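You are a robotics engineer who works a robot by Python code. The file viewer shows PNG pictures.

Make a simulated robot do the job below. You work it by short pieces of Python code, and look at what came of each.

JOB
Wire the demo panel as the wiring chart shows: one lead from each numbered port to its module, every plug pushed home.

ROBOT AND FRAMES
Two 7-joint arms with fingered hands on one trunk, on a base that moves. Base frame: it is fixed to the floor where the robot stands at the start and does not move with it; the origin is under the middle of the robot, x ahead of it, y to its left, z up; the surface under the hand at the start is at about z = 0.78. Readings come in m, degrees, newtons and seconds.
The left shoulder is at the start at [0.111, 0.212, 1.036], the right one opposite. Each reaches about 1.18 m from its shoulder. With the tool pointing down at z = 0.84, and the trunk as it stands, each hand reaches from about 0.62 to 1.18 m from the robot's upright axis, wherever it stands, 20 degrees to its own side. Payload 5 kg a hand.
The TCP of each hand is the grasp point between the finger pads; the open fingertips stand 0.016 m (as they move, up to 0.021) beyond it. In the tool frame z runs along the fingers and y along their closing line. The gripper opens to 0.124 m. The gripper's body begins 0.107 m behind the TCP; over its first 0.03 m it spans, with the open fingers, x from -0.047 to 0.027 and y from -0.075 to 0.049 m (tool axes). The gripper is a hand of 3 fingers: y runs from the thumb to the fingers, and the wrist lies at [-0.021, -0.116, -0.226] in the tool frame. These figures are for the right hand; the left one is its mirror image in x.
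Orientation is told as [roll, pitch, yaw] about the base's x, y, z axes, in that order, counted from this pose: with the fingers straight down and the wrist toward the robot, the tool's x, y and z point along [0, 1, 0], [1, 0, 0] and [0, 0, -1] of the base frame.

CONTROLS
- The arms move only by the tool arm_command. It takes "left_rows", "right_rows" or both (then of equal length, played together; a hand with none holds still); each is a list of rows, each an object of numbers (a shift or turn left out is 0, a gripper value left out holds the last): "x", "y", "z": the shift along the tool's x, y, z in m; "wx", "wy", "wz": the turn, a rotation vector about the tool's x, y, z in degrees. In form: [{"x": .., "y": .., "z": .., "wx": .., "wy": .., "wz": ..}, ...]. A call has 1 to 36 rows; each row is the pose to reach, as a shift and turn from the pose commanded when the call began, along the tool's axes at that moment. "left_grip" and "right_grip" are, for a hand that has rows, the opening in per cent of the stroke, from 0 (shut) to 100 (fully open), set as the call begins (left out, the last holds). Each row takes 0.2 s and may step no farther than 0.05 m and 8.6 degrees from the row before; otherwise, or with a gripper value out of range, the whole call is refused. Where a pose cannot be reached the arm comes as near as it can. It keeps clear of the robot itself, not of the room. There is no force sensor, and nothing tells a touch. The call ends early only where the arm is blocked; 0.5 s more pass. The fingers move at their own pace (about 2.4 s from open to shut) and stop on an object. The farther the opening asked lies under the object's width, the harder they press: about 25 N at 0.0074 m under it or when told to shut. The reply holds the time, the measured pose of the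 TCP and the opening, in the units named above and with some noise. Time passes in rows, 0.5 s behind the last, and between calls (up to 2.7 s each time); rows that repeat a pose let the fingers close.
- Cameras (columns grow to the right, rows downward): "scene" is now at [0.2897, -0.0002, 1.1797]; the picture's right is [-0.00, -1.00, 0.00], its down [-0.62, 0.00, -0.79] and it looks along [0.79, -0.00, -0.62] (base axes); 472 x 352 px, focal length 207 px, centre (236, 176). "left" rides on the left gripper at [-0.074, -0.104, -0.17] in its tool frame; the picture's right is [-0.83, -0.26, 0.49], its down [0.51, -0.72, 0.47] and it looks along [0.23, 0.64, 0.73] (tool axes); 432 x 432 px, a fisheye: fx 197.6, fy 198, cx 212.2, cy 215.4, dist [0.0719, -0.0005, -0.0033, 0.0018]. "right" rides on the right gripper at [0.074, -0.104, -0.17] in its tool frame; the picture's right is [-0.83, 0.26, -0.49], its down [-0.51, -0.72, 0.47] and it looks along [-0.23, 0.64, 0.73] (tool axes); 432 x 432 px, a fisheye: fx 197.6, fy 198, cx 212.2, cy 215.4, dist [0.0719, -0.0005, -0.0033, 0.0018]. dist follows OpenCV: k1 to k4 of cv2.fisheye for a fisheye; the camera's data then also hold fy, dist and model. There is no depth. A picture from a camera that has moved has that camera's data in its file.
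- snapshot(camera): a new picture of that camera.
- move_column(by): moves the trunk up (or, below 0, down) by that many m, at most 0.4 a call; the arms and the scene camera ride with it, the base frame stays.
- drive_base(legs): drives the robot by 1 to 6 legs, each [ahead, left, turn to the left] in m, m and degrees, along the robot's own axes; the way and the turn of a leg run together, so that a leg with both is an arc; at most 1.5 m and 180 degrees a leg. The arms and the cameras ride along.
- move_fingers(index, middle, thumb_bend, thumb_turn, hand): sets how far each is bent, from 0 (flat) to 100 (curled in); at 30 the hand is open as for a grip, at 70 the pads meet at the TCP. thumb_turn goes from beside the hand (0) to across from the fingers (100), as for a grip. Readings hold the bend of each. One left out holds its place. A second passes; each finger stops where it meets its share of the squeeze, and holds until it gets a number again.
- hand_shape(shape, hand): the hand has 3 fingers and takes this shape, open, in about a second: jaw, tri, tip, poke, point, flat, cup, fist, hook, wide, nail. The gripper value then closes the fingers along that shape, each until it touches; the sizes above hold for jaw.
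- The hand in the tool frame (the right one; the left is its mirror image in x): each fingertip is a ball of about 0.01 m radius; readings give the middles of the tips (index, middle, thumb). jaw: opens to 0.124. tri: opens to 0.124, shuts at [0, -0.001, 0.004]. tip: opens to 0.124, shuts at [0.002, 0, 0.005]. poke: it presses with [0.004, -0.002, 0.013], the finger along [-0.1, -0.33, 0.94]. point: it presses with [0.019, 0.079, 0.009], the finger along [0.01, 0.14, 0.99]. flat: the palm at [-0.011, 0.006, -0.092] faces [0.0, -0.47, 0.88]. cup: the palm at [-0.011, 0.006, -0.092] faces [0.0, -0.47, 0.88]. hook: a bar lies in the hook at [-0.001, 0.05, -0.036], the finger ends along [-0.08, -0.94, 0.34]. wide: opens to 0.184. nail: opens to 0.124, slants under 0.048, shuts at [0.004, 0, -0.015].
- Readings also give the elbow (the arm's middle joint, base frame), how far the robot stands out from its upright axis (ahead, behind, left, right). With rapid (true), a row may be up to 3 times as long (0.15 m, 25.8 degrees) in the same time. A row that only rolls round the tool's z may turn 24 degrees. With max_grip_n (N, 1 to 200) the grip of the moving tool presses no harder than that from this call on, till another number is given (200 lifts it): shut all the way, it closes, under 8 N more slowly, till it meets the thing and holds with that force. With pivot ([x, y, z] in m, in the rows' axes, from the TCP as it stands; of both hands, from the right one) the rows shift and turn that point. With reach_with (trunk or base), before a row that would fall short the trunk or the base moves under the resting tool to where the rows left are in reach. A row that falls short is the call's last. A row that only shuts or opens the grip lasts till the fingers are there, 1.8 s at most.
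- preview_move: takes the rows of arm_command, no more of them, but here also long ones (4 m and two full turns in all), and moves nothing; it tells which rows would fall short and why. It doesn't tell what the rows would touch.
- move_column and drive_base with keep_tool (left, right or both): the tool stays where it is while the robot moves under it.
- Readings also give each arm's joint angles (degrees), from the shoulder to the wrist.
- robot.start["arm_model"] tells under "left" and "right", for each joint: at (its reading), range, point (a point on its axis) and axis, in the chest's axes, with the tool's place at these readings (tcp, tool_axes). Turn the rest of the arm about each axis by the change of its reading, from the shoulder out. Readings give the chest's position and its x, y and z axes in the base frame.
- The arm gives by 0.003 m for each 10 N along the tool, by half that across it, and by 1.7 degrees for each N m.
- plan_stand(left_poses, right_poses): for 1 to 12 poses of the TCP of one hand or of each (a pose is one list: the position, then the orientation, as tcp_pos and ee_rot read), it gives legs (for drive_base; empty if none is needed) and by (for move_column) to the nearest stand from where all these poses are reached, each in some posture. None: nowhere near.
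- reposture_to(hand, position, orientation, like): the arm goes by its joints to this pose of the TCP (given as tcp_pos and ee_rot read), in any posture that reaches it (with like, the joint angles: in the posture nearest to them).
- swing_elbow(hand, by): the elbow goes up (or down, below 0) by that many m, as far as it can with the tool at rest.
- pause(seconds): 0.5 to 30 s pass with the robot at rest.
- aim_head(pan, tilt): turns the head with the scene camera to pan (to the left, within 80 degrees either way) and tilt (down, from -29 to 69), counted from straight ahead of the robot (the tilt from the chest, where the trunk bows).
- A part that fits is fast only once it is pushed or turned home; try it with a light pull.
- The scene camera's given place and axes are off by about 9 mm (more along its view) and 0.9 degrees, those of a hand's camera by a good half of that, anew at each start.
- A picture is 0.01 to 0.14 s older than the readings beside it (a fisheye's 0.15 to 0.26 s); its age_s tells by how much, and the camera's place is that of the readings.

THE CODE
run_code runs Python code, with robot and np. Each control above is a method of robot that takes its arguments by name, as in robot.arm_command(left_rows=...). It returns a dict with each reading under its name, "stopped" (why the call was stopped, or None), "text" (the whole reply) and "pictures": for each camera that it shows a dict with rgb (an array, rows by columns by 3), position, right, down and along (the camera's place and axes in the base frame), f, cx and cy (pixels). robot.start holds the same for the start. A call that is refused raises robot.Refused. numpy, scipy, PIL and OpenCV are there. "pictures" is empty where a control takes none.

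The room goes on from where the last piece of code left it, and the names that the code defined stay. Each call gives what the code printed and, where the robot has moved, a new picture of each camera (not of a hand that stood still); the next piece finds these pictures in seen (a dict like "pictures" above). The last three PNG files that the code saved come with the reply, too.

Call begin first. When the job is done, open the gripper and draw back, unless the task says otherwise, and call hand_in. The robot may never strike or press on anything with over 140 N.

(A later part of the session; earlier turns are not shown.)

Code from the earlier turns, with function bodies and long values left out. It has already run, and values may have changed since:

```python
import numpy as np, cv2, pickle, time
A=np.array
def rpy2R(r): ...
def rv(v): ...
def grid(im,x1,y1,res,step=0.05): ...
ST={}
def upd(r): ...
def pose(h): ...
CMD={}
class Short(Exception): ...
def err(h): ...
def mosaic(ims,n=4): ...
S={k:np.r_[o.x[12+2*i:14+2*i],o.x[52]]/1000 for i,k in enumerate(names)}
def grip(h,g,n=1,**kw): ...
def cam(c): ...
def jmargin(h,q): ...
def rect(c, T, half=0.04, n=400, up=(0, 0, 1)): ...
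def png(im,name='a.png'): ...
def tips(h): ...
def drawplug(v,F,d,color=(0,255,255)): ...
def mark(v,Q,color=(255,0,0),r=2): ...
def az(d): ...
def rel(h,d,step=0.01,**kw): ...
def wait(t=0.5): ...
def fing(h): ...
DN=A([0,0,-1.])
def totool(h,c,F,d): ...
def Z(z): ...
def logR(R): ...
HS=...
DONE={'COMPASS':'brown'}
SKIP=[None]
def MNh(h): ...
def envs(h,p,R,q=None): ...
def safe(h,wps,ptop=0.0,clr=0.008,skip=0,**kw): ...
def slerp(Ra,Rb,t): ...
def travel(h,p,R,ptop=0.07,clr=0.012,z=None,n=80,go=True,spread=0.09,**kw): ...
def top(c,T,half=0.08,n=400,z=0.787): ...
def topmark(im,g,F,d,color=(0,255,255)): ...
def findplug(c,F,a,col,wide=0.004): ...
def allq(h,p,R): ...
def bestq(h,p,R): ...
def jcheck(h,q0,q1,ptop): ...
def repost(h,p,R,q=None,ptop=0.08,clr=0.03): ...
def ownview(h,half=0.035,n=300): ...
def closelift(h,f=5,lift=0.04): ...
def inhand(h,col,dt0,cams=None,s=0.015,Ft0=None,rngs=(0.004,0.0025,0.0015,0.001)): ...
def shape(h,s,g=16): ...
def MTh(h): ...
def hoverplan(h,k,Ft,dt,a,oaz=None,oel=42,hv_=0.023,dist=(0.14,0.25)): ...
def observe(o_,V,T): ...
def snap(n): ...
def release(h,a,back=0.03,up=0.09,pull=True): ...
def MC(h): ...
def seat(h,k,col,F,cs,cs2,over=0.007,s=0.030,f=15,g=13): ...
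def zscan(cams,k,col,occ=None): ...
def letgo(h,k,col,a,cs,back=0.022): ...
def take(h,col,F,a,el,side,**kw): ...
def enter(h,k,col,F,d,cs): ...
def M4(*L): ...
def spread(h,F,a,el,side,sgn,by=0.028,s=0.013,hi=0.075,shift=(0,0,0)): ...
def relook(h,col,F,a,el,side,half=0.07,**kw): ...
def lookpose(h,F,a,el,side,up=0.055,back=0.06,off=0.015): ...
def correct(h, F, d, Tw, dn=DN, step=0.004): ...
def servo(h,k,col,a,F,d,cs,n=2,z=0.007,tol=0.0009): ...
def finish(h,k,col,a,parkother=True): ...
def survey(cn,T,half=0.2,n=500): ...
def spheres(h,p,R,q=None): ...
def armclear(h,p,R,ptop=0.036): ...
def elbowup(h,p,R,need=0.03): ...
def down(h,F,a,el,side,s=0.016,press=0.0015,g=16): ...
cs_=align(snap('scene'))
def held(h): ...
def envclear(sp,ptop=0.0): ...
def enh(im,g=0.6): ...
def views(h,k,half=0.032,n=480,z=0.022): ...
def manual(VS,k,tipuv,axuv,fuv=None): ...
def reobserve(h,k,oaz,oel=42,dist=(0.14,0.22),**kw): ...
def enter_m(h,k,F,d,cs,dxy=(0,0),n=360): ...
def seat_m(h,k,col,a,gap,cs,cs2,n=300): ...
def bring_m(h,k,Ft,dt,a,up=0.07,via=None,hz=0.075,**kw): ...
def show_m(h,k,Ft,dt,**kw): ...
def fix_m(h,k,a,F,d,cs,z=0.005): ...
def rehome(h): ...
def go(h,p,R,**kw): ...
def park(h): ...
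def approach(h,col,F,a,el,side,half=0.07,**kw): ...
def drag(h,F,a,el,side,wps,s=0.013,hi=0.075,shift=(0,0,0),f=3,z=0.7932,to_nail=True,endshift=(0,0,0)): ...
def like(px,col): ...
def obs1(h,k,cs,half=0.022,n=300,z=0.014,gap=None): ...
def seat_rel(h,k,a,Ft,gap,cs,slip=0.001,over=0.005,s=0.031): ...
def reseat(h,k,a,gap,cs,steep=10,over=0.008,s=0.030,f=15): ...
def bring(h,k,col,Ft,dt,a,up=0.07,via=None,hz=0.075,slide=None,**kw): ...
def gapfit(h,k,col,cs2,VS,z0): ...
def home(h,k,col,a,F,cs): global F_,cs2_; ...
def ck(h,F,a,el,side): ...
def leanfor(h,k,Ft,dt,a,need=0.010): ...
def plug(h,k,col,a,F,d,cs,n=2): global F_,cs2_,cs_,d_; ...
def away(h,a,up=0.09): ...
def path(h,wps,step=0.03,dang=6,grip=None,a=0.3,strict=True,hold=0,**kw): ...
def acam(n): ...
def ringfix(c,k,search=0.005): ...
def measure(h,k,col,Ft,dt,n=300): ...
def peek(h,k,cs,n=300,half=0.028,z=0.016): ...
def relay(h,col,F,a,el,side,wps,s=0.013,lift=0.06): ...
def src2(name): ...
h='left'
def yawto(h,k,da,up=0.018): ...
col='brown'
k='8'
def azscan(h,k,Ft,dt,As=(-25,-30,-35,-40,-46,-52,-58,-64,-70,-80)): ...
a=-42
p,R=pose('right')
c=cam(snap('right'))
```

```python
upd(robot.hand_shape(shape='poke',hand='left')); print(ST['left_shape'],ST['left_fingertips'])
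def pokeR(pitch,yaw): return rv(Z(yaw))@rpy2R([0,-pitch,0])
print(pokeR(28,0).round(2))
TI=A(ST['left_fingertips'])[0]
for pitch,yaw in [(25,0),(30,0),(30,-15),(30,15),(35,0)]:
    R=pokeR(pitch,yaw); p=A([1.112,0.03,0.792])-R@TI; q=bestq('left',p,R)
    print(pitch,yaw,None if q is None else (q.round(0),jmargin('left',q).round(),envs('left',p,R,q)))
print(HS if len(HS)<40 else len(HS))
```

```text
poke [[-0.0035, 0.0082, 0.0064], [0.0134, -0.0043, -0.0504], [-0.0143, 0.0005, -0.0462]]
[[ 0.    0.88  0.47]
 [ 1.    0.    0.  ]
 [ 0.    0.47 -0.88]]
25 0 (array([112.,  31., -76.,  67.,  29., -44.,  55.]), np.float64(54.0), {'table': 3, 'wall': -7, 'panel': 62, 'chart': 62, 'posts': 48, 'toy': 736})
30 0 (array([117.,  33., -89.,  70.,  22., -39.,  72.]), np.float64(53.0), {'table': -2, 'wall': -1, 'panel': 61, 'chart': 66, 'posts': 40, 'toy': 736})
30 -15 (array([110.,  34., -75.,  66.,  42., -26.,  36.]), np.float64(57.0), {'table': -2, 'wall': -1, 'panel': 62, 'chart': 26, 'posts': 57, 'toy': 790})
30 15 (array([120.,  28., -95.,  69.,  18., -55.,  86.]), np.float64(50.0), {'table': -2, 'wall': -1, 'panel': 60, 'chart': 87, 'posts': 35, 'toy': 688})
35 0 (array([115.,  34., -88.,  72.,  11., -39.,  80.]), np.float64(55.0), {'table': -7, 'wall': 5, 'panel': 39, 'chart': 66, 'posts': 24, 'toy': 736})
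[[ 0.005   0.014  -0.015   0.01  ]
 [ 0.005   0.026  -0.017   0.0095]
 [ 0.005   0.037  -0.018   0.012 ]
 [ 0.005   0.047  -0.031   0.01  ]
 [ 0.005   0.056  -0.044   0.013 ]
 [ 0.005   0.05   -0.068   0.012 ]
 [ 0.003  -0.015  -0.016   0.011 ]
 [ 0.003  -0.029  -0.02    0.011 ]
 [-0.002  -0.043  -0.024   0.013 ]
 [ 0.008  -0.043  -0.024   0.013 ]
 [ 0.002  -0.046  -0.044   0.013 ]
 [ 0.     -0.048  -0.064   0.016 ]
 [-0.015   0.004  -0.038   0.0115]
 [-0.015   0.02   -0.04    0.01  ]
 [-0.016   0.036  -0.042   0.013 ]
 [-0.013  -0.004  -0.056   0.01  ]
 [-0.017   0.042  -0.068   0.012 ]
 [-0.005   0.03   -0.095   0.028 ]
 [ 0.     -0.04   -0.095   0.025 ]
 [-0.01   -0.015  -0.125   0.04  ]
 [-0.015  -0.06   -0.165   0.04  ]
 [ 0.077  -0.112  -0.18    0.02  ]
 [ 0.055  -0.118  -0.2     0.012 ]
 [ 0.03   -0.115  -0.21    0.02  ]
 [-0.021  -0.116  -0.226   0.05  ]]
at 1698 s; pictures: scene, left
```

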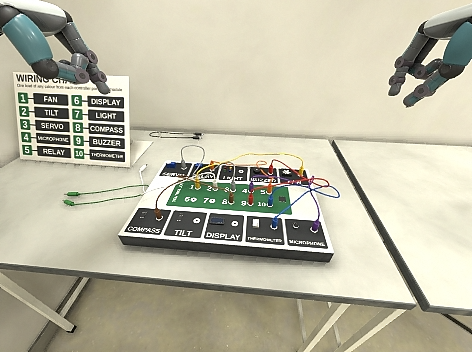

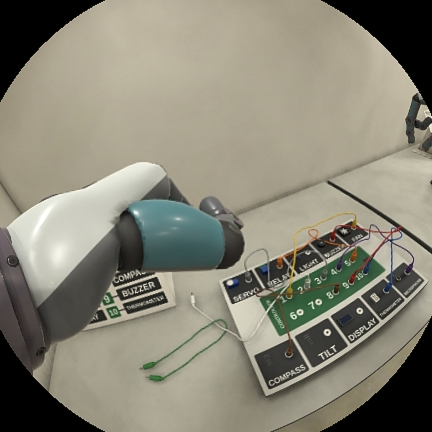

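```python
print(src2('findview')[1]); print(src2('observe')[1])
Rp=pokeR(32,-3); p=A([1.07,0.035,0.86])-Rp@TI
go('left',p+Z(0.08),Rp,ptop=0.08); elbowup('left',A([1.112,0.03,0.792])-Rp@TI,Rp); safe('left',[(p,Rp)],step=0.02); print(ST['left_fingertips'],tips('left')[0],ST['left_elbow'])
png(survey('left',(1.08,0.03),0.1,500))
```

```text
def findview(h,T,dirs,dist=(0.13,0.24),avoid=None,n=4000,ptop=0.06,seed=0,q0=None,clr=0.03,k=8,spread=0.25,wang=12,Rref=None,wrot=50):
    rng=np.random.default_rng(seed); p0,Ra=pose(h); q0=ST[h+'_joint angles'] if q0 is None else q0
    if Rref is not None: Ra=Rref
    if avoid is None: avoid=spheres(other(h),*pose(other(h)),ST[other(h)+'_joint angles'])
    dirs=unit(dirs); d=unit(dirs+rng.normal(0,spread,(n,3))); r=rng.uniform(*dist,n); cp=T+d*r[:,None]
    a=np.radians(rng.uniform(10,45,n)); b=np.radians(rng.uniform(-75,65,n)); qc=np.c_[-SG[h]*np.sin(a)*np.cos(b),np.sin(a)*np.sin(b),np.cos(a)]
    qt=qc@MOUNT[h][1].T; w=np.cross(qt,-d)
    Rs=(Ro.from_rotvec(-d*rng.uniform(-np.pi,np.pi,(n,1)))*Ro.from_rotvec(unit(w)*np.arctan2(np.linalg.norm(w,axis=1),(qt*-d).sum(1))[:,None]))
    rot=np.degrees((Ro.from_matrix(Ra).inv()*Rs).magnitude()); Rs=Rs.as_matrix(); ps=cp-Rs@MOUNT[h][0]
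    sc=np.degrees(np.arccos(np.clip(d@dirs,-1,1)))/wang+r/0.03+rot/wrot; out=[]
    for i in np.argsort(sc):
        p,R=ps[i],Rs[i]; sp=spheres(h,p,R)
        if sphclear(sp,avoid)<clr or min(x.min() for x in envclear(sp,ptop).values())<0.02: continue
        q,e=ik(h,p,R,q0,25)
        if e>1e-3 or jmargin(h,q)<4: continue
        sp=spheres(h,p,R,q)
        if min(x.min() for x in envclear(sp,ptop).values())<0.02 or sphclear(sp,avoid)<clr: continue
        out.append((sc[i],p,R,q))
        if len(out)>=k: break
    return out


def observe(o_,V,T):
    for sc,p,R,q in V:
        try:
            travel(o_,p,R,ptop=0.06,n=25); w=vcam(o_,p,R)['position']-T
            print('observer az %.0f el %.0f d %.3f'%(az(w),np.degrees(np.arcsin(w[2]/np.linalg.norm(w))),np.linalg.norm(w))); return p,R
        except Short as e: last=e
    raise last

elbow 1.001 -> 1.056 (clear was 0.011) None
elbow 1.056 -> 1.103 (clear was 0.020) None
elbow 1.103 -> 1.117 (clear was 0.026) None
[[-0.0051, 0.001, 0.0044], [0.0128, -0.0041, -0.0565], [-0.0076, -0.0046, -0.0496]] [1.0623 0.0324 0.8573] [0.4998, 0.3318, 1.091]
at 1707 s; pictures: scene, left, a.png
```

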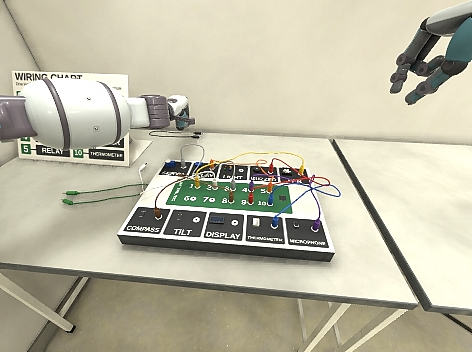

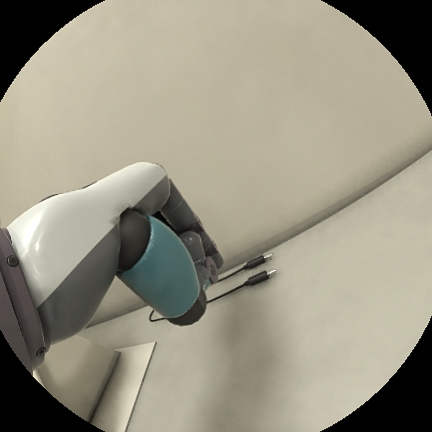

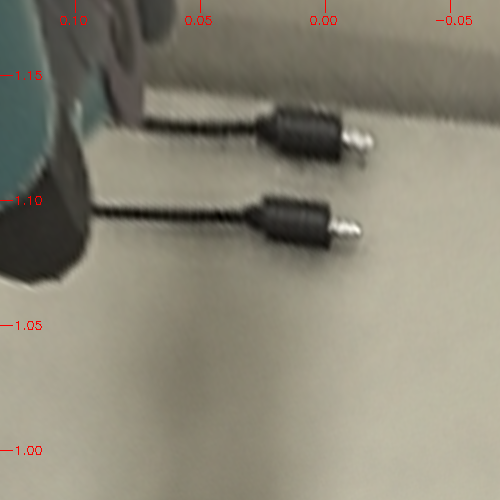

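```python
TI=A(ST['left_fingertips'])[0]
for F2 in [(1.07,0.0),(1.04,0.0),(1.02,-0.02)]:
    for a2 in (-90,-70,-50,-30): ck('left',F2,a2,50,-1)
```

```text
(1.07, 0.0) -90 50 -1 [(39, -31, 'chart', [122, 31, -97, 50, 124, -33, 14]), (48, -31, 'chart', [109, 29, -64, 50, 93, -45, 20])]
(1.07, 0.0) -70 50 -1 [(39, 17, 'wall', [128, 35, -107, 66, 77, -24, 79]), (56, 17, 'wall', [105, 33, -64, 66, 59, -43, 66])]
(1.07, 0.0) -50 50 -1 [(48, 37, 'wall', [121, 35, -95, 74, 42, -45, 116]), (53, 31, 'posts', [101, 31, -59, 74, 31, -57, 97])]
(1.07, 0.0) -30 50 -1 [(39, 36, 'posts', [117, 30, -89, 75, 31, -67, 133]), (41, 33, 'posts', [115, 30, -84, 75, 29, -68, 131])]
(1.04, 0.0) -90 50 -1 [(42, -17, 'chart', [124, 35, -101, 59, 122, -29, 20]), (56, -17, 'chart', [107, 34, -65, 60, 90, -44, 27])]
(1.04, 0.0) -70 50 -1 [(41, 27, 'chart', [128, 38, -106, 74, 68, -26, 87]), (59, 27, 'chart', [104, 37, -64, 74, 56, -44, 70])]
(1.04, 0.0) -50 50 -1 [(49, 40, 'posts', [121, 38, -94, 81, 40, -48, 119]), (55, 32, 'panel', [99, 34, -59, 81, 30, -59, 100])]
(1.04, 0.0) -30 50 -1 [(36, 35, 'posts', [117, 33, -89, 81, 30, -70, 135]), (38, 35, 'posts', [114, 33, -84, 81, 28, -71, 133])]
(1.02, -0.02) -90 50 -1 [(42, 1, 'chart', [126, 37, -104, 66, 118, -26, 26]), (58, 1, 'chart', [106, 35, -65, 66, 86, -43, 33])]
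(1.02, -0.02) -70 50 -1 [(43, 45, 'chart', [127, 39, -104, 78, 61, -29, 94]), (60, 45, 'chart', [102, 37, -63, 78, 52, -46, 75])]
(1.02, -0.02) -50 50 -1 [(49, 34, 'posts', [120, 38, -94, 85, 37, -51, 122]), (53, 25, 'panel', [98, 34, -59, 85, 28, -62, 102])]
(1.02, -0.02) -30 50 -1 [(34, 31, 'posts', [117, 33, -88, 85, 29, -73, 137]), (36, 31, 'posts', [114, 33, -85, 85, 28, -74, 135])]
at 1707 s; pictures: none, as the robot has not moved
```

```python
def pk(x,y,z,R=None): 
    R=Rp if R is None else R; return (A([x,y,z])-R@TI,R)
path('left',[pk(1.105,0.022,0.83)],step=0.012); path('left',[pk(1.111,0.022,0.808)],step=0.006,hold=1); print(err('left')[0].round(1),tips('left')[0])
path('left',[pk(1.111,0.022,0.793)],step=0.004,hold=1); print(err('left')[0].round(1),tips('left')[0],ST['left_fingertips'][0])
i0=rect(cam(snap('scene')),A([1.1,0.02,0.8]),0.08,300)['rgb']; i1=cam(snap('left'))['rgb'][150:350,130:330]
path('left',[pk(1.066,0.016,0.793)],step=0.005,a=0); print(err('left')[0].round(1),tips('left')[0])
path('left',[pk(1.071,0.016,0.80),pk(1.068,0.02,0.83),pk(1.04,0.04,0.86)],step=0.008,a=0)
png(mosaic([i0,cv2.resize(i1,(300,300)),survey('left',(1.07,0.02),0.08,300)],3))
```

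```text
[1.1 0.9 1.5] [1.1121 0.0229 0.8095]
[ 0.2  0.5 -1.8] [1.1112 0.0225 0.7912] [-0.0051, 0.001, 0.0044]
[-0.5 -0.4  0.3] [1.0657 0.0171 0.7936]
at 1718 s; pictures: scene, left, a.png
```

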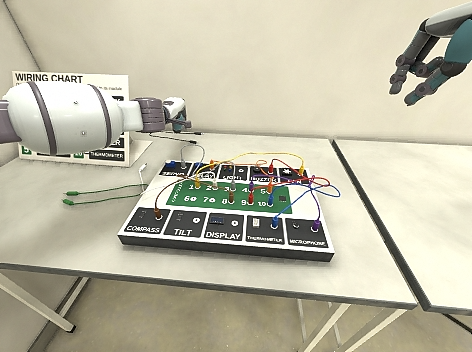

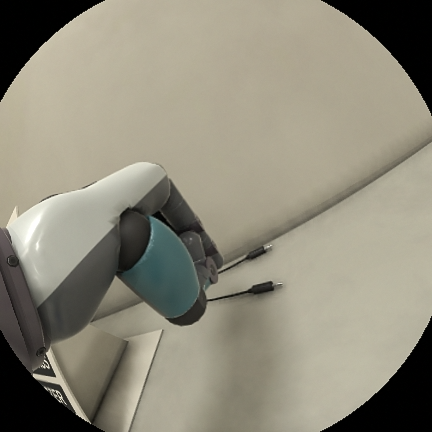

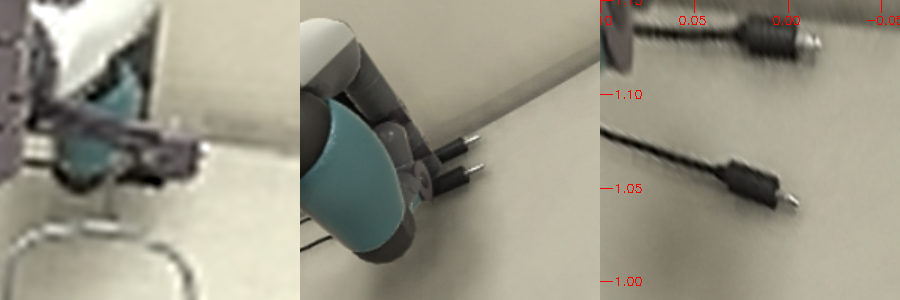

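```python
path('left',[pk(1.078,0.034,0.83),pk(1.081,0.034,0.805)],step=0.01,hold=1); print(err('left')[0].round(1),tips('left')[0])
path('left',[pk(1.081,0.034,0.7925)],step=0.004,hold=1); print(err('left')[0].round(1),tips('left')[0])
path('left',[pk(1.040,0.031,0.7925)],step=0.005,a=0); print(err('left')[0].round(1),tips('left')[0])
path('left',[pk(1.046,0.031,0.80),pk(1.044,0.035,0.83),pk(1.02,0.05,0.86)],step=0.008,a=0)
png(survey('left',(1.06,0.02),0.09,450))
```

```text
[0.2 0.5 1.3] [1.0814 0.036  0.8066]
[ 0.  -2.5 -0.5] [1.0811 0.033  0.7923]
[-0.6  0.6 -0.5] [1.0396 0.0331 0.7923]
at 1727 s; pictures: scene, left, a.png
```

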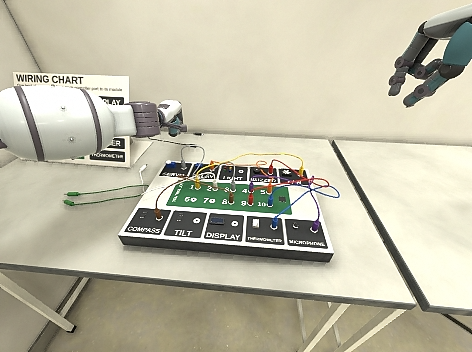

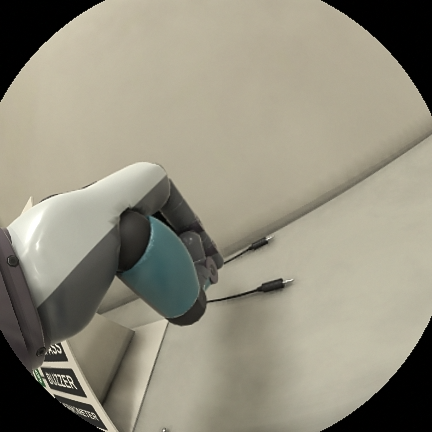

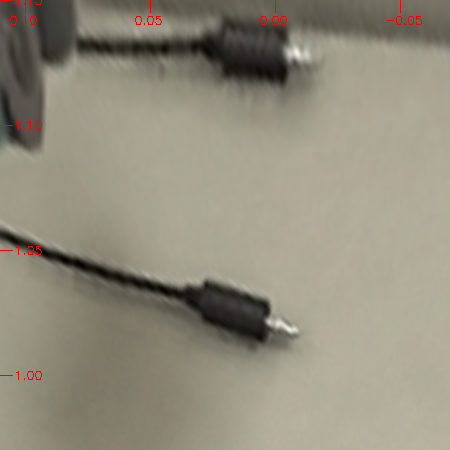

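```python
col='black'
c=cam(snap(h)); im,g=top(c,(1.025,0.015),0.05,400)
try:
    F,d,info=findplug(c,(1.021,0.003),-111,col); print(F,az(d),info); topmark(im,g,F,d)
except Exception as e: print(repr(e))
png(grid(im,*g))
for F2,a2 in [((1.021,0.003),-111),((1.01,-0.03),-90),((1.01,-0.05),-68)]: ck(h,F2,a2,90,-1)
ck(h,(1.01,-0.05),-68,50,-1)
```

```text
[1.0211 0.0041 0.787 ] -109.9687297584922 [(44, 44, 0.18)]
(1.021, 0.003) -111 90 -1 [(23, 45, 'wall', [139, 27, -123, 62, 105, -35, 12]), (53, 45, 'wall', [116, 30, -76, 62, 71, -56, 11])]
(1.01, -0.03) -90 90 -1 [(29, 55, 'wall', [138, 27, -117, 70, 76, -46, 55]), (49, 55, 'wall', [116, 29, -77, 70, 53, -65, 45])]
(1.01, -0.05) -68 90 -1 [(36, 64, 'wall', [134, 23, -110, 70, 64, -65, 80]), (35, 64, 'wall', [116, 24, -77, 70, 43, -79, 68])]
(1.01, -0.05) -68 50 -1 [(46, 39, 'posts', [124, 38, -100, 81, 53, -33, 102]), (58, 39, 'posts', [101, 36, -63, 81, 46, -49, 82])]
at 1727 s; pictures: a.png
```

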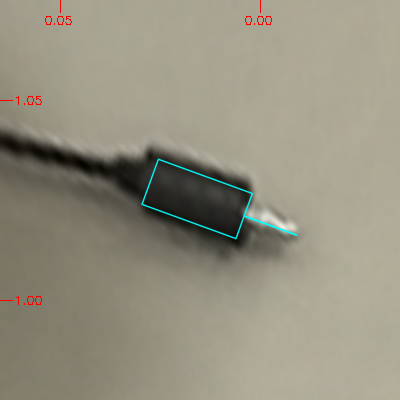

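```python
rel(h,A([-0.01,0,0.03]),step=0.015); a=az(d)
ims=drag(h,F,a,90,-1,[((1.008,-0.02),-90),((1.005,-0.045),-60)],s=0.013,f=4,z=0.7925)
F,a,im,info=relook(h,col,(1.005,-0.045,0.787),-62,50,-1)
png(mosaic(ims+[im],3))
```

```text
drag grip [-0.  -0.1 -1.1] w 15.3 I [-3.  13.7  3.9] T [ -1.3 -14.    2.3] [0.7915 0.7931]
drag end [-1.7 -0.2 -0.6] w 0.1 I [-4.7  7.2  5.7] T [-0.7 -7.9  3. ]
black [ 1.005 -0.045  0.787] -62.0 [(0, 0, None)]
at 1751 s; pictures: scene, left, a.png
```

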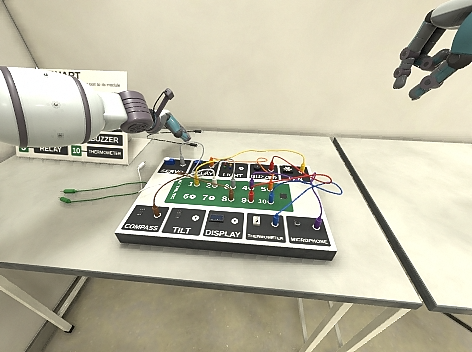

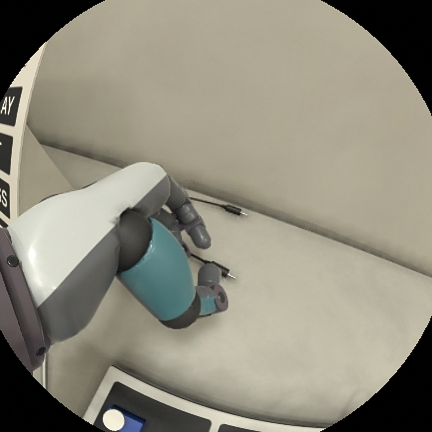

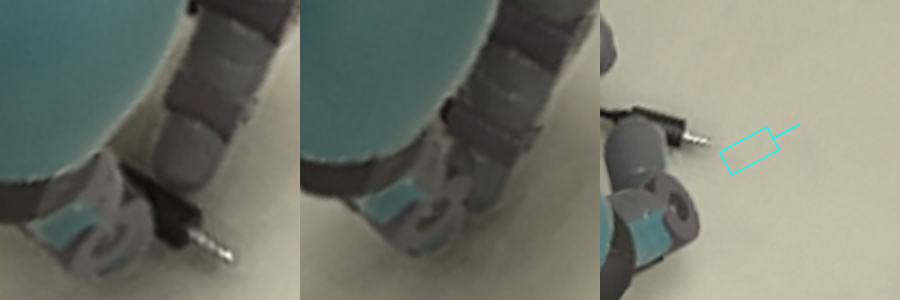

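```python
p,R=lookpose(h,(1.01,0.0,0.787),-105,88,-1,back=0.04,up=0.05,off=0.0); safe(h,[(CMD[h][0]+Z(0.02),CMD[h][1]),(p,R)],step=0.02,clr=0.002); wait(0.7); c=cam(snap(h))
im,g=top(c,(1.015,0.01),0.05,400); F,d,info=findplug(c,(1.01,0.0),-105,col); a=az(d); print(F,a,info); topmark(im,g,F,d); png(grid(im,*g))
```

```text
[ 1.008  -0.0031  0.787 ] -105.41310197520012 [(44, 44, 0.17)]
at 1754 s; pictures: scene, left, a.png
```

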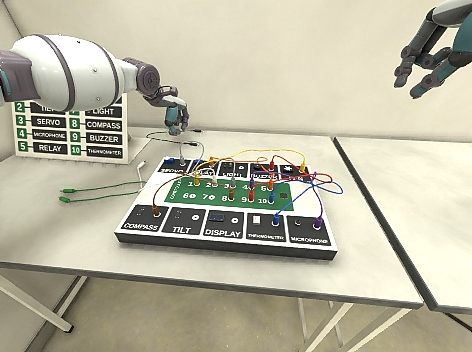

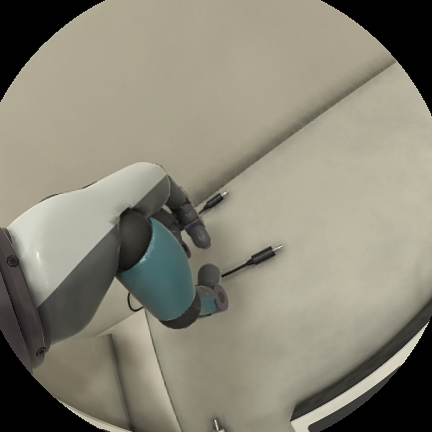

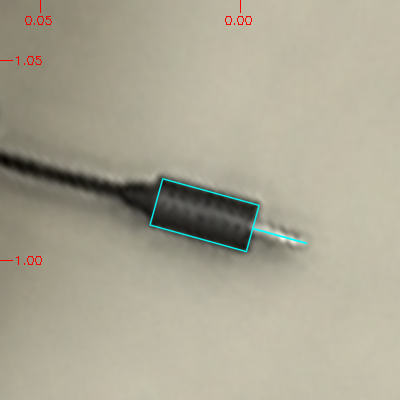

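```python
ck(h,(0.975,-0.16),-100,50,-1); ck(h,(0.975,-0.16),-100,88,-1)
ims=relay(h,col,F,a,88,-1,[((0.975,-0.16),-100,0.03)],s=0.013,lift=0.03)
F,a,im,info=relook(h,col,(0.975,-0.16,0.787),-100,50,-1)
png(mosaic(ims+[im],3))
```

```text
(0.975, -0.16) -100 50 -1 [(42, 49, 'posts', [127, 31, -103, 71, 113, -26, 31]), (52, 26, 'posts', [107, 29, -67, 71, 84, -45, 35])]
(0.975, -0.16) -100 88 -1 [(23, 73, 'panel', [144, 18, -124, 74, 83, -40, 56]), (46, 72, 'posts', [117, 23, -78, 74, 55, -66, 44])]
down [ 0.8 -0.7 -0.5] w 21.1 I [ -4.7  20.2 -14.5] T [ -2.4 -20.8 -17.5] [0.7897 0.7924] elbow z 1.1112
shut [ 0.6 -0.8 -0.3] w 6.4 I [ -6.1  10.6 -14.6] T [ -2.7 -14.8 -17.4] [0.79   0.7925]
lift w 5.7 I [ -6.4  10.8 -14.5] T [ -2.7 -14.8 -17.4]
carried True
black [ 0.9741 -0.1592  0.787 ] -102.0 [(44, 44, 0.19)]
at 1773 s; pictures: scene, left, a.png
```

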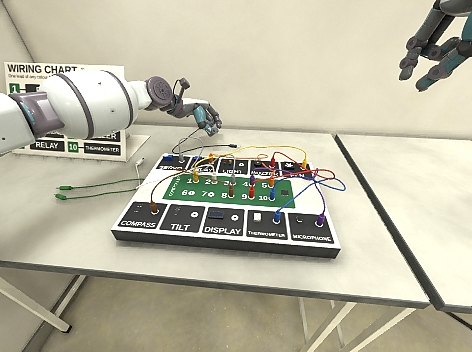

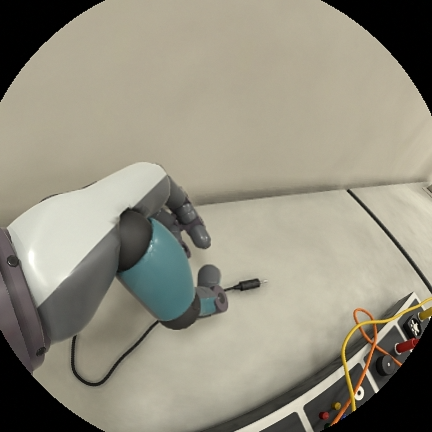

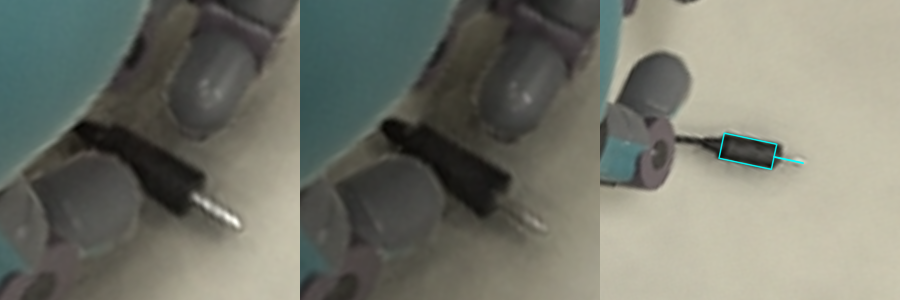

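```python
k='7'
Ft,dt,ims=take(h,col,F,a,50,-1); png(mosaic(ims,2)); azscan(h,k,Ft,dt,As=(-20,-25,-30,-35,-40,-46,-52,-58,-64,-70,-80))
print(ST['chest_position'] if 'chest_position' in ST else [x for x in ST if 'chest' in x])
```

```text
down [0.7 0.  2.9] w 21.6 I [ -5.   21.3 -14. ] T [ -4.  -21.2 -17.4] [0.7941 0.796 ] elbow z 1.0172
shut [0.8 0.1 2.9] w 5.6 I [ -5.8  11.  -13.9] T [ -3.  -15.7 -17.2] [0.7945 0.7952]
lift w 4.0 I [ -6.2   9.7 -14.1] T [ -2.8 -15.6 -17.5]
inhand [-12.5  -2.2  -0.9] [-0.787 -0.075  0.613] ang 52.2 s 15.3 [(19, 19, 0.23)]
-20 {'panel': (0, 6), 'posts': (-1, 4), 'chart': (216, 214)} [ 141.   61. -115.  132.   38.  -12.  -16.] 12.0
-25 {'panel': (0, 6), 'posts': (2, 8), 'chart': (214, 212)} [ 149.   59. -125.  129.   56.   -3.  -34.] 15.0
-30 {'panel': (0, 6), 'posts': (5, 11), 'chart': (209, 212)} [ 152.   58. -128.  127.  -10.    5.   32.] 17.0
-35 {'panel': (0, 6), 'posts': (9, 15), 'chart': (205, 211)} [ 150.   59. -125.  125.  -14.   12.   33.] 19.0
-40 {'panel': (0, 6), 'posts': (12, 17), 'chart': (200, 207)} [ 147.   59. -122.  122.  -16.   19.   33.] 22.0
-46 {'panel': (0, 6), 'posts': (10, 13), 'chart': (200, 201)} [ 144.   59. -118.  119.  -17.   28.   31.] 25.0
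-52 {'panel': (0, 6), 'posts': (8, 10), 'chart': (201, 196)} [ 141.   58. -114.  115.  -17.   35.   29.] 29.0
-58 {'panel': (0, 6), 'posts': (7, 8), 'chart': (198, 197)} [ 139.   57. -112.  112.  -17.   43.   27.] 31.0
-64 {'panel': (0, 6), 'posts': (6, 6), 'chart': (179, 184)} [ 137.   55. -110.  108.  -17.   50.   25.] 33.0
-70 {'panel': (0, 6), 'posts': (2, 4), 'chart': (160, 164)} [ 135.   53. -108.  105.  -18.   57.   23.] 35.0
-80 {'panel': (0, 6), 'posts': (-2, -1), 'chart': (128, 132)} [ 133.   50. -105.   99.  -18.   69.   20.] 37.0
['chest position', 'chest axes']
at 1782 s; pictures: scene, left, a.png
```

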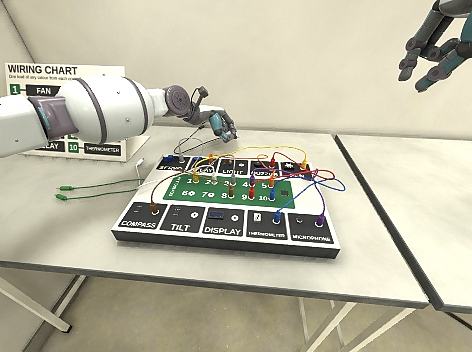

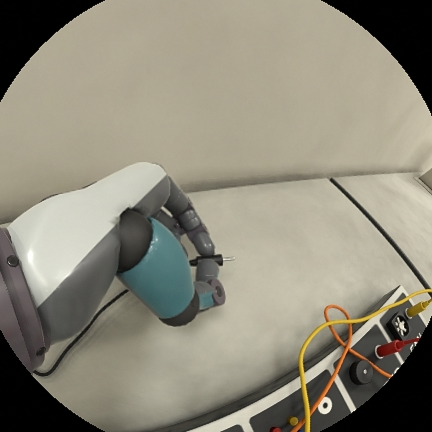

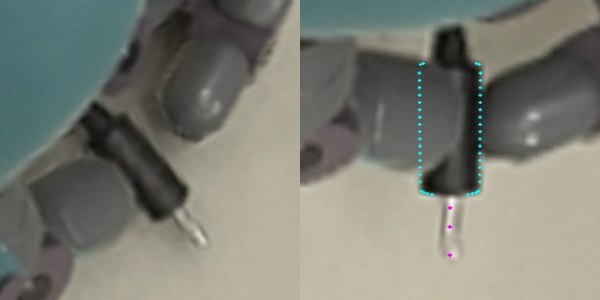

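```python
rel(h,Z(0.16),step=0.015); R=CMD[h][1]
travel(h,A([0.80,-0.10,1.0]),R,ptop=0.07,step=0.02); print(held(h))
travel(h,A([0.63,-0.08,0.99]),R,ptop=0.07,step=0.012); print(held(h),fing(h)); wait(0.5)
Ft,dt,v=inhand(h,col,dt)
png(mosaic([v['rgb'],survey('right',(1.0,0.0),0.16,300)],2))
```

```text
True
True w 3.5 I [ -6.2   9.7 -14.1] T [ -3.1 -14.5 -16.4]
inhand [-12.3  -0.8   0. ] [-0.762  0.004  0.647] ang 49.7 s 15.8 [(18, 18, 0.18)]
at 1792 s; pictures: scene, left, a.png
```

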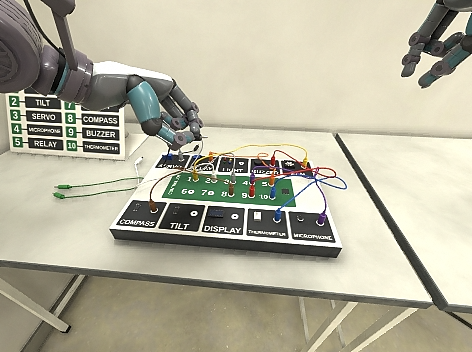

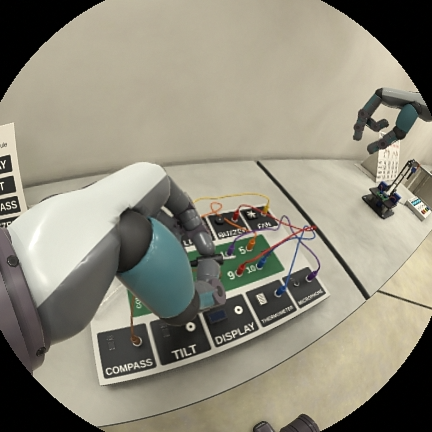

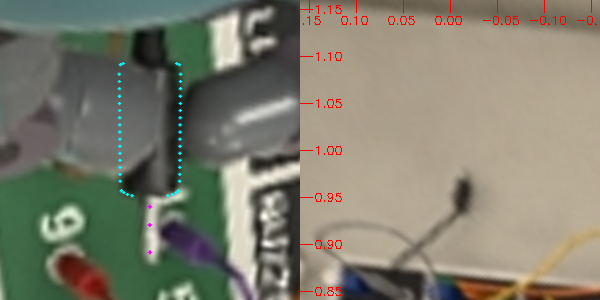

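```python
print(ST['chest position'],ST['chest axes'])
a=-42
Ft,dt,F,d,cs,VS=bring(h,k,col,Ft,dt,a,up=0,hz=0.09,oaz=-82,oel=48,slide=(-0.018,0,0))
for v in VS: v['rgb']=enh(v['rgb'],0.7)
M4(VS)
```

```text
[0.097, -0.149, 1.04] [[0.7768, -0.0001, -0.6297], [0.0001, 1.0, 0.0], [0.6297, -0.0001, 0.7768]]
home clearance {'table': 45, 'wall': 418, 'panel': 4, 'chart': 202, 'posts': 11, 'toy': 670} q [ 103.   59.  -62.  121.  114.  -46. -105.]
observer az -79 el 52 d 0.208
F [ 1.3  1.6 23.5] tip [1.8 1.6 9.5] d [ 0.04 -0.   -1.  ] [19, 19] [(39, 0.97), (23, 0.82)]
at 1807 s; pictures: scene, right, left, a.png
```

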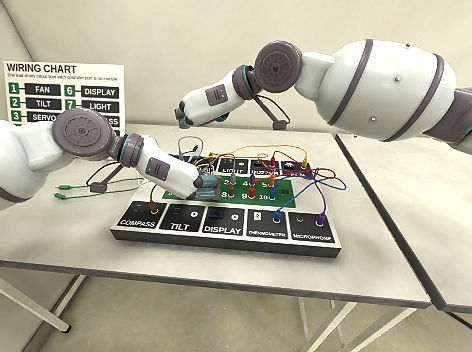

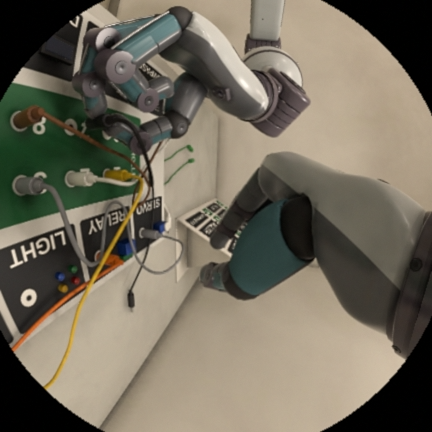

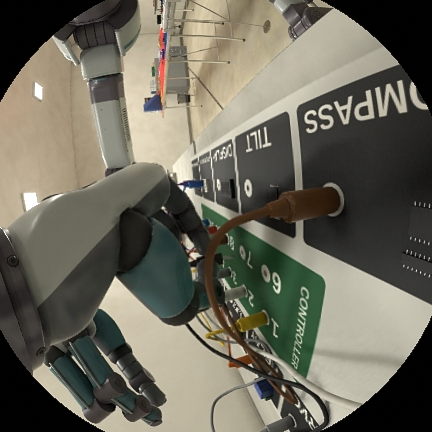

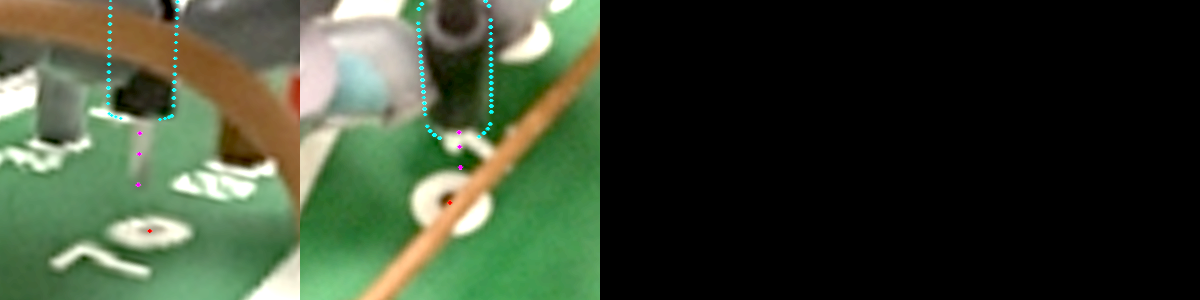

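```python
F,d,cs,VS=servo(h,k,col,a,F,d,cs,n=2,z=0.004)
cs_=cs
c2,V2=peek(h,k,cs,n=450)
for v in V2: v['rgb']=enh(v['rgb'],0.7); drawplug(v,F,d); mark(v,S[k],r=1.5)
png(mosaic([v['rgb'] for v in V2],2))
```

```text
in-hand 54.1 lean 0
F [-0.8  0.9 18.4] tip [-1.6  0.8  4.4] d [-0.06 -0.01 -1.  ] [16, 19] [(36, 0.95), (24, 0.78)]
in-hand 55.8 lean 0
F [ 1.2 -0.5 17.5] tip [ 1.3 -0.2  3.5] d [ 0.01  0.03 -1.  ] [14, 23] [(36, 0.93), (23, 0.79)]
at 1810 s; pictures: scene, left, a.png
```

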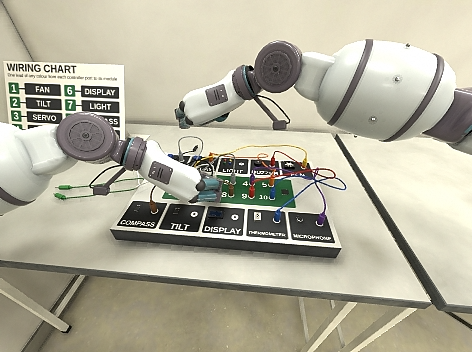

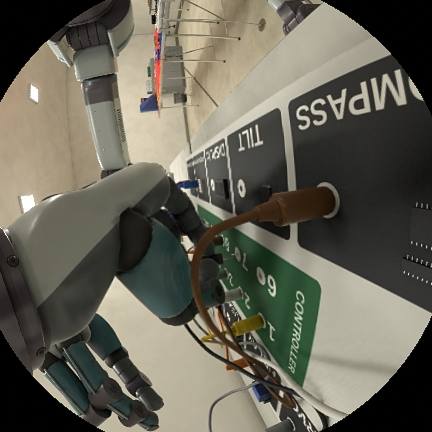

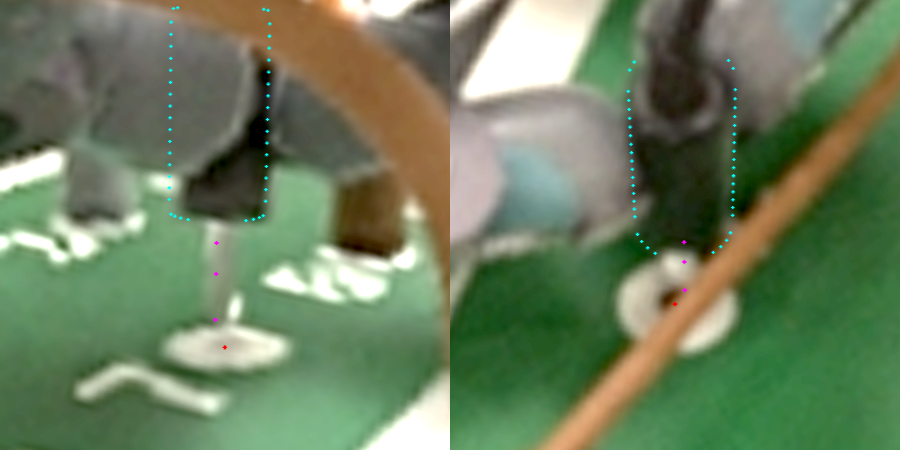

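```python
def look2(h,k,cs,gap,n=400):
    c2,V2=peek(h,k,cs,n=n)
    for v in V2: v['rgb']=enh(v['rgb'],0.7); drawplug(v,S[k]+Z(gap),DN)
    png(mosaic([v['rgb'] for v in V2],2)); return c2
rel(h,A([-0.0008,0.0001,-0.002]),step=0.002); rel(h,-Z(0.005),step=0.0015)
cs2=look2(h,k,cs,0.0105); print(err(h)[0],fing(h))
```

```text
[1.1163 0.0839 1.4319] w 4.0 I [ -5.4  10.2 -14.2] T [ -3.2 -15.1 -16.6]
at 1813 s; pictures: scene, left, a.png
```

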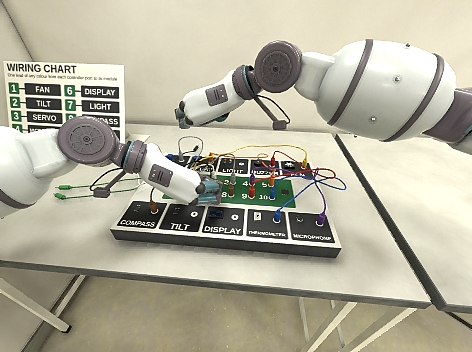

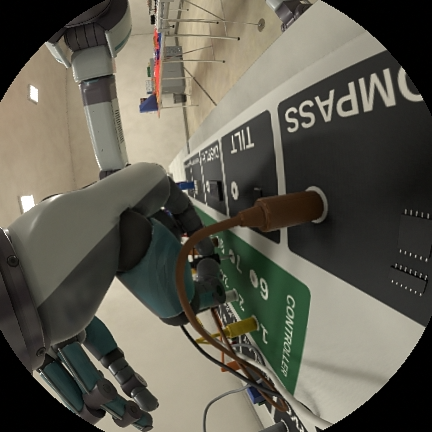

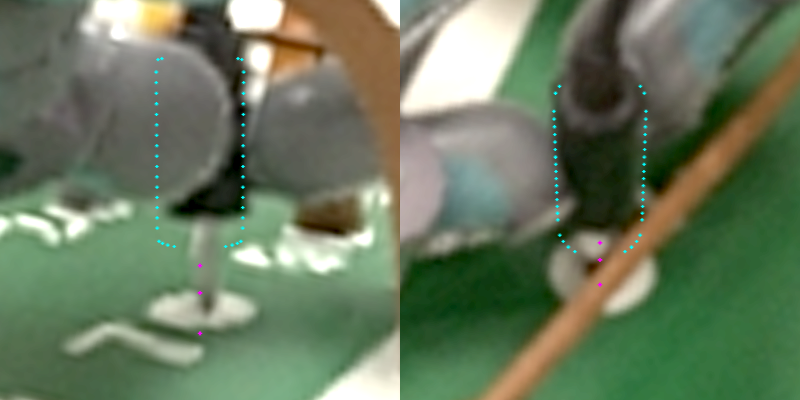

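```python
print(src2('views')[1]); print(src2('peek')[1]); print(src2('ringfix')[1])
rel(h,Z(0.005),step=0.0025)
Ft,dt=totool(h,cs[0],F,d); Ft=Ft-dt*0.0039
F,d,cs,VS=show_m(h,k,Ft,dt)
```

```text
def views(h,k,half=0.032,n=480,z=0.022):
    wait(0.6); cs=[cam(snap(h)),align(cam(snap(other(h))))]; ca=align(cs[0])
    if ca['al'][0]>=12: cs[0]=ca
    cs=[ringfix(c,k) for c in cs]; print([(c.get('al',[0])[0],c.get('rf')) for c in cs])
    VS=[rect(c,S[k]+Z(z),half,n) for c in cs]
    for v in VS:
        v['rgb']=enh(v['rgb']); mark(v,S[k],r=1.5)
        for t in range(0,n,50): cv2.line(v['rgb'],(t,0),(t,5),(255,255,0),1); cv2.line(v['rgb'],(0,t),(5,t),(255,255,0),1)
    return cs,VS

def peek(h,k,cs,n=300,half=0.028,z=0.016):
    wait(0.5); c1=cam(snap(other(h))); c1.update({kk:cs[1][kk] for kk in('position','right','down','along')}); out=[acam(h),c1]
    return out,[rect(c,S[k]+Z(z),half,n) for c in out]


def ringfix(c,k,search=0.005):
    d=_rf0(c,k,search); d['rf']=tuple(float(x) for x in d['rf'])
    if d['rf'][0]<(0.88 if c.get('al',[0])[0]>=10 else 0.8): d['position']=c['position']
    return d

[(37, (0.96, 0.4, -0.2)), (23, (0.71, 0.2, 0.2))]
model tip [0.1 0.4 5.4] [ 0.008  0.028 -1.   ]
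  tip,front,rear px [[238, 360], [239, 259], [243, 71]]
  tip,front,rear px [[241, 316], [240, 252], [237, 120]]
at 1817 s; pictures: scene, left, a.png
```

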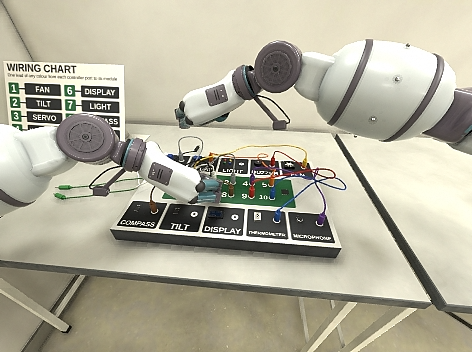

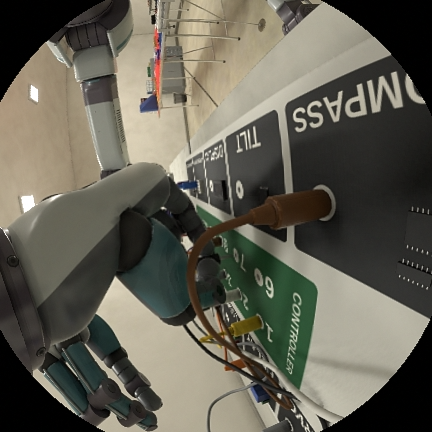

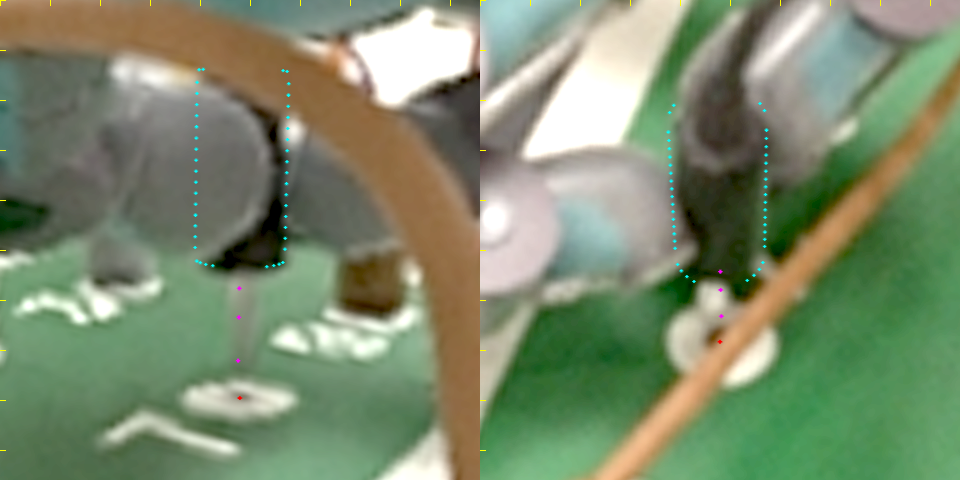

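```python
try:
    reobserve(h,k,-128,30,dist=(0.14,0.24))
    F,d,cs,VS=show_m(h,k,Ft,dt)
except Exception as e: print('ERR',repr(e)[:300])
```

```text
observer az -126 el 39 d 0.179
[(36, (0.97, 0.2, -0.2)), (29, (0.95, 0.0, 0.0))]
model tip [-0.2  0.   5.5] [ 0.008  0.028 -1.   ]
  tip,front,rear px [[241, 359], [243, 257], [246, 70]]
  tip,front,rear px [[238, 338], [239, 257], [241, 91]]
at 1820 s; pictures: scene, right, a.png
```

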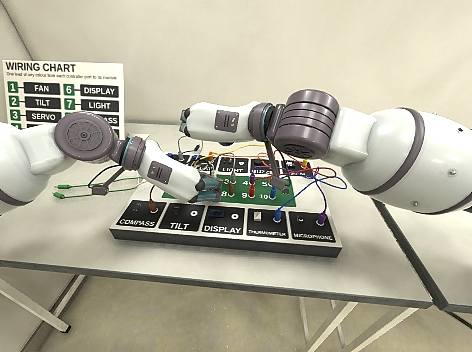

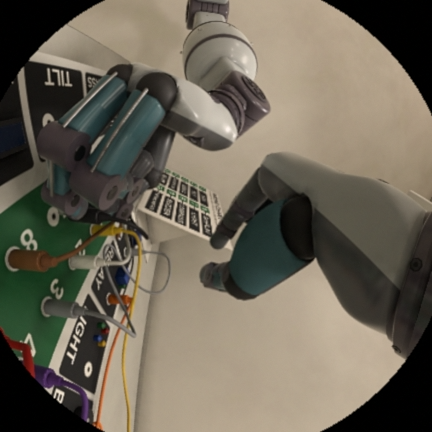

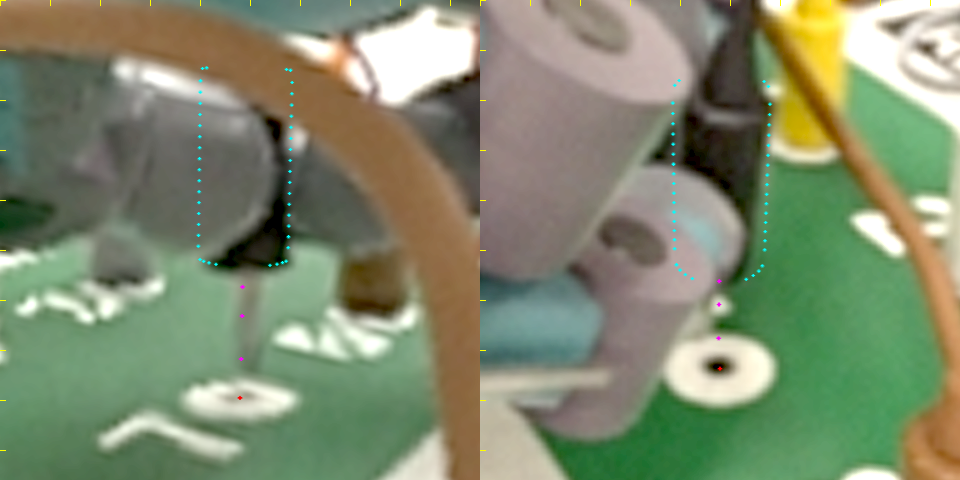

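```python
F,d=manual(VS,k,[(247,367),(217,335)],[(243,110),(245,97)],[(246,262),None])
Ft,dt=fix_m(h,k,a,F,d,cs,z=0.004)
F,d,cs,VS=show_m(h,k,Ft,dt)
```

```text
manual F [-1.3  1.2 19.2] tip [-2.   2.6  5.3] d [-0.052  0.097 -0.994] [ 0.1 -0.1 -0.1 -0.2  0.1  0.1 -0.   0.1 -0.4  0.6]
in-hand 62.0 lean 1 [-0.0115 -0.0018 -0.0051]
[(29, (0.94, 0.2, -0.2)), (27, (0.91, 0.2, 0.0))]
model tip [0.3 0.2 4.3] [-0.011  0.013 -1.   ]
  tip,front,rear px [[237, 371], [236, 267], [235, 79]]
  tip,front,rear px [[241, 343], [243, 262], [246, 96]]
at 1821 s; pictures: scene, left, a.png
```

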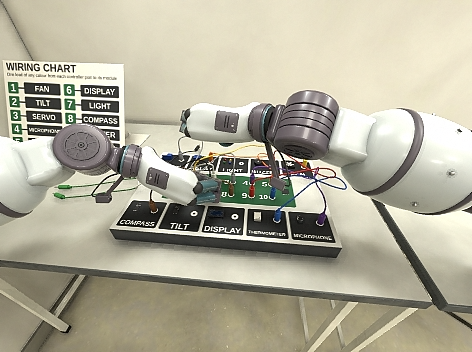

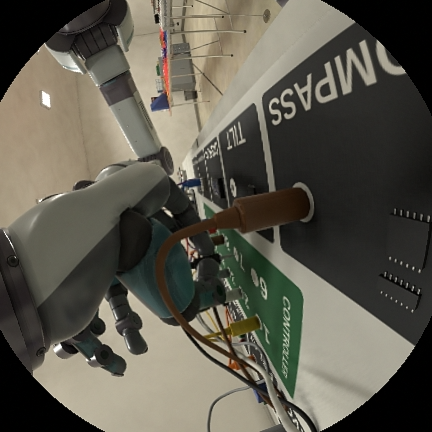

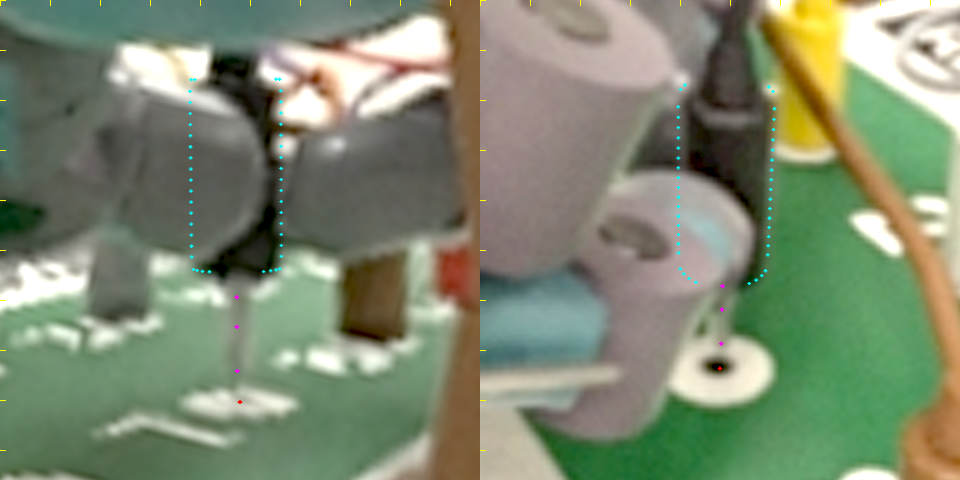

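```python
rel(h,A([-0.0002,0.0,-0.0025]),step=0.0025); rel(h,-Z(0.005),step=0.0015)
cs2=look2(h,k,cs,0.0108); print(err(h)[0],fing(h))
```

```text
[ 0.4789 -0.8924  0.6425] w 3.9 I [ -5.4  10.2 -14.2] T [ -3.2 -15.1 -16.6]
at 1824 s; pictures: scene, left, a.png
```

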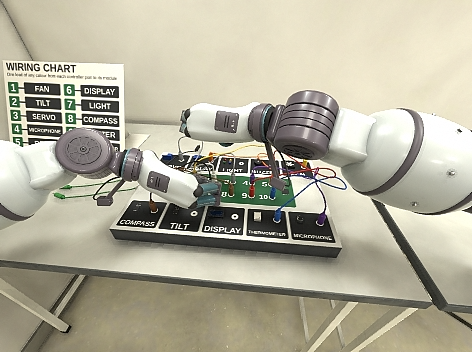

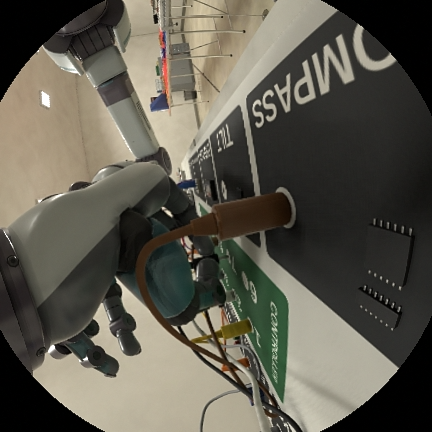

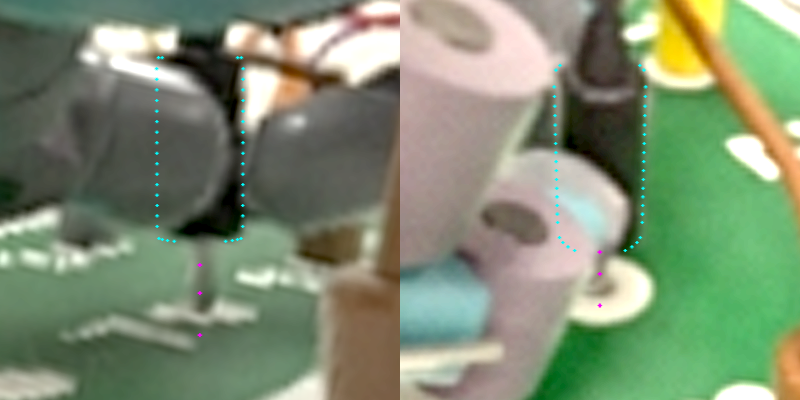

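```python
grip(h,0,max_grip_n=10); rel(h,-Z(0.0045),step=0.0015); print(err(h)[0].round(1),fing(h))
cs2=look2(h,k,cs,0.0065)
```

```text
[0.2 0.2 0.1] w 2.7 I [ -5.4  10.2 -14.2] T [ -2.1 -14.4 -16.4]
at 1826 s; pictures: scene, left, a.png
```

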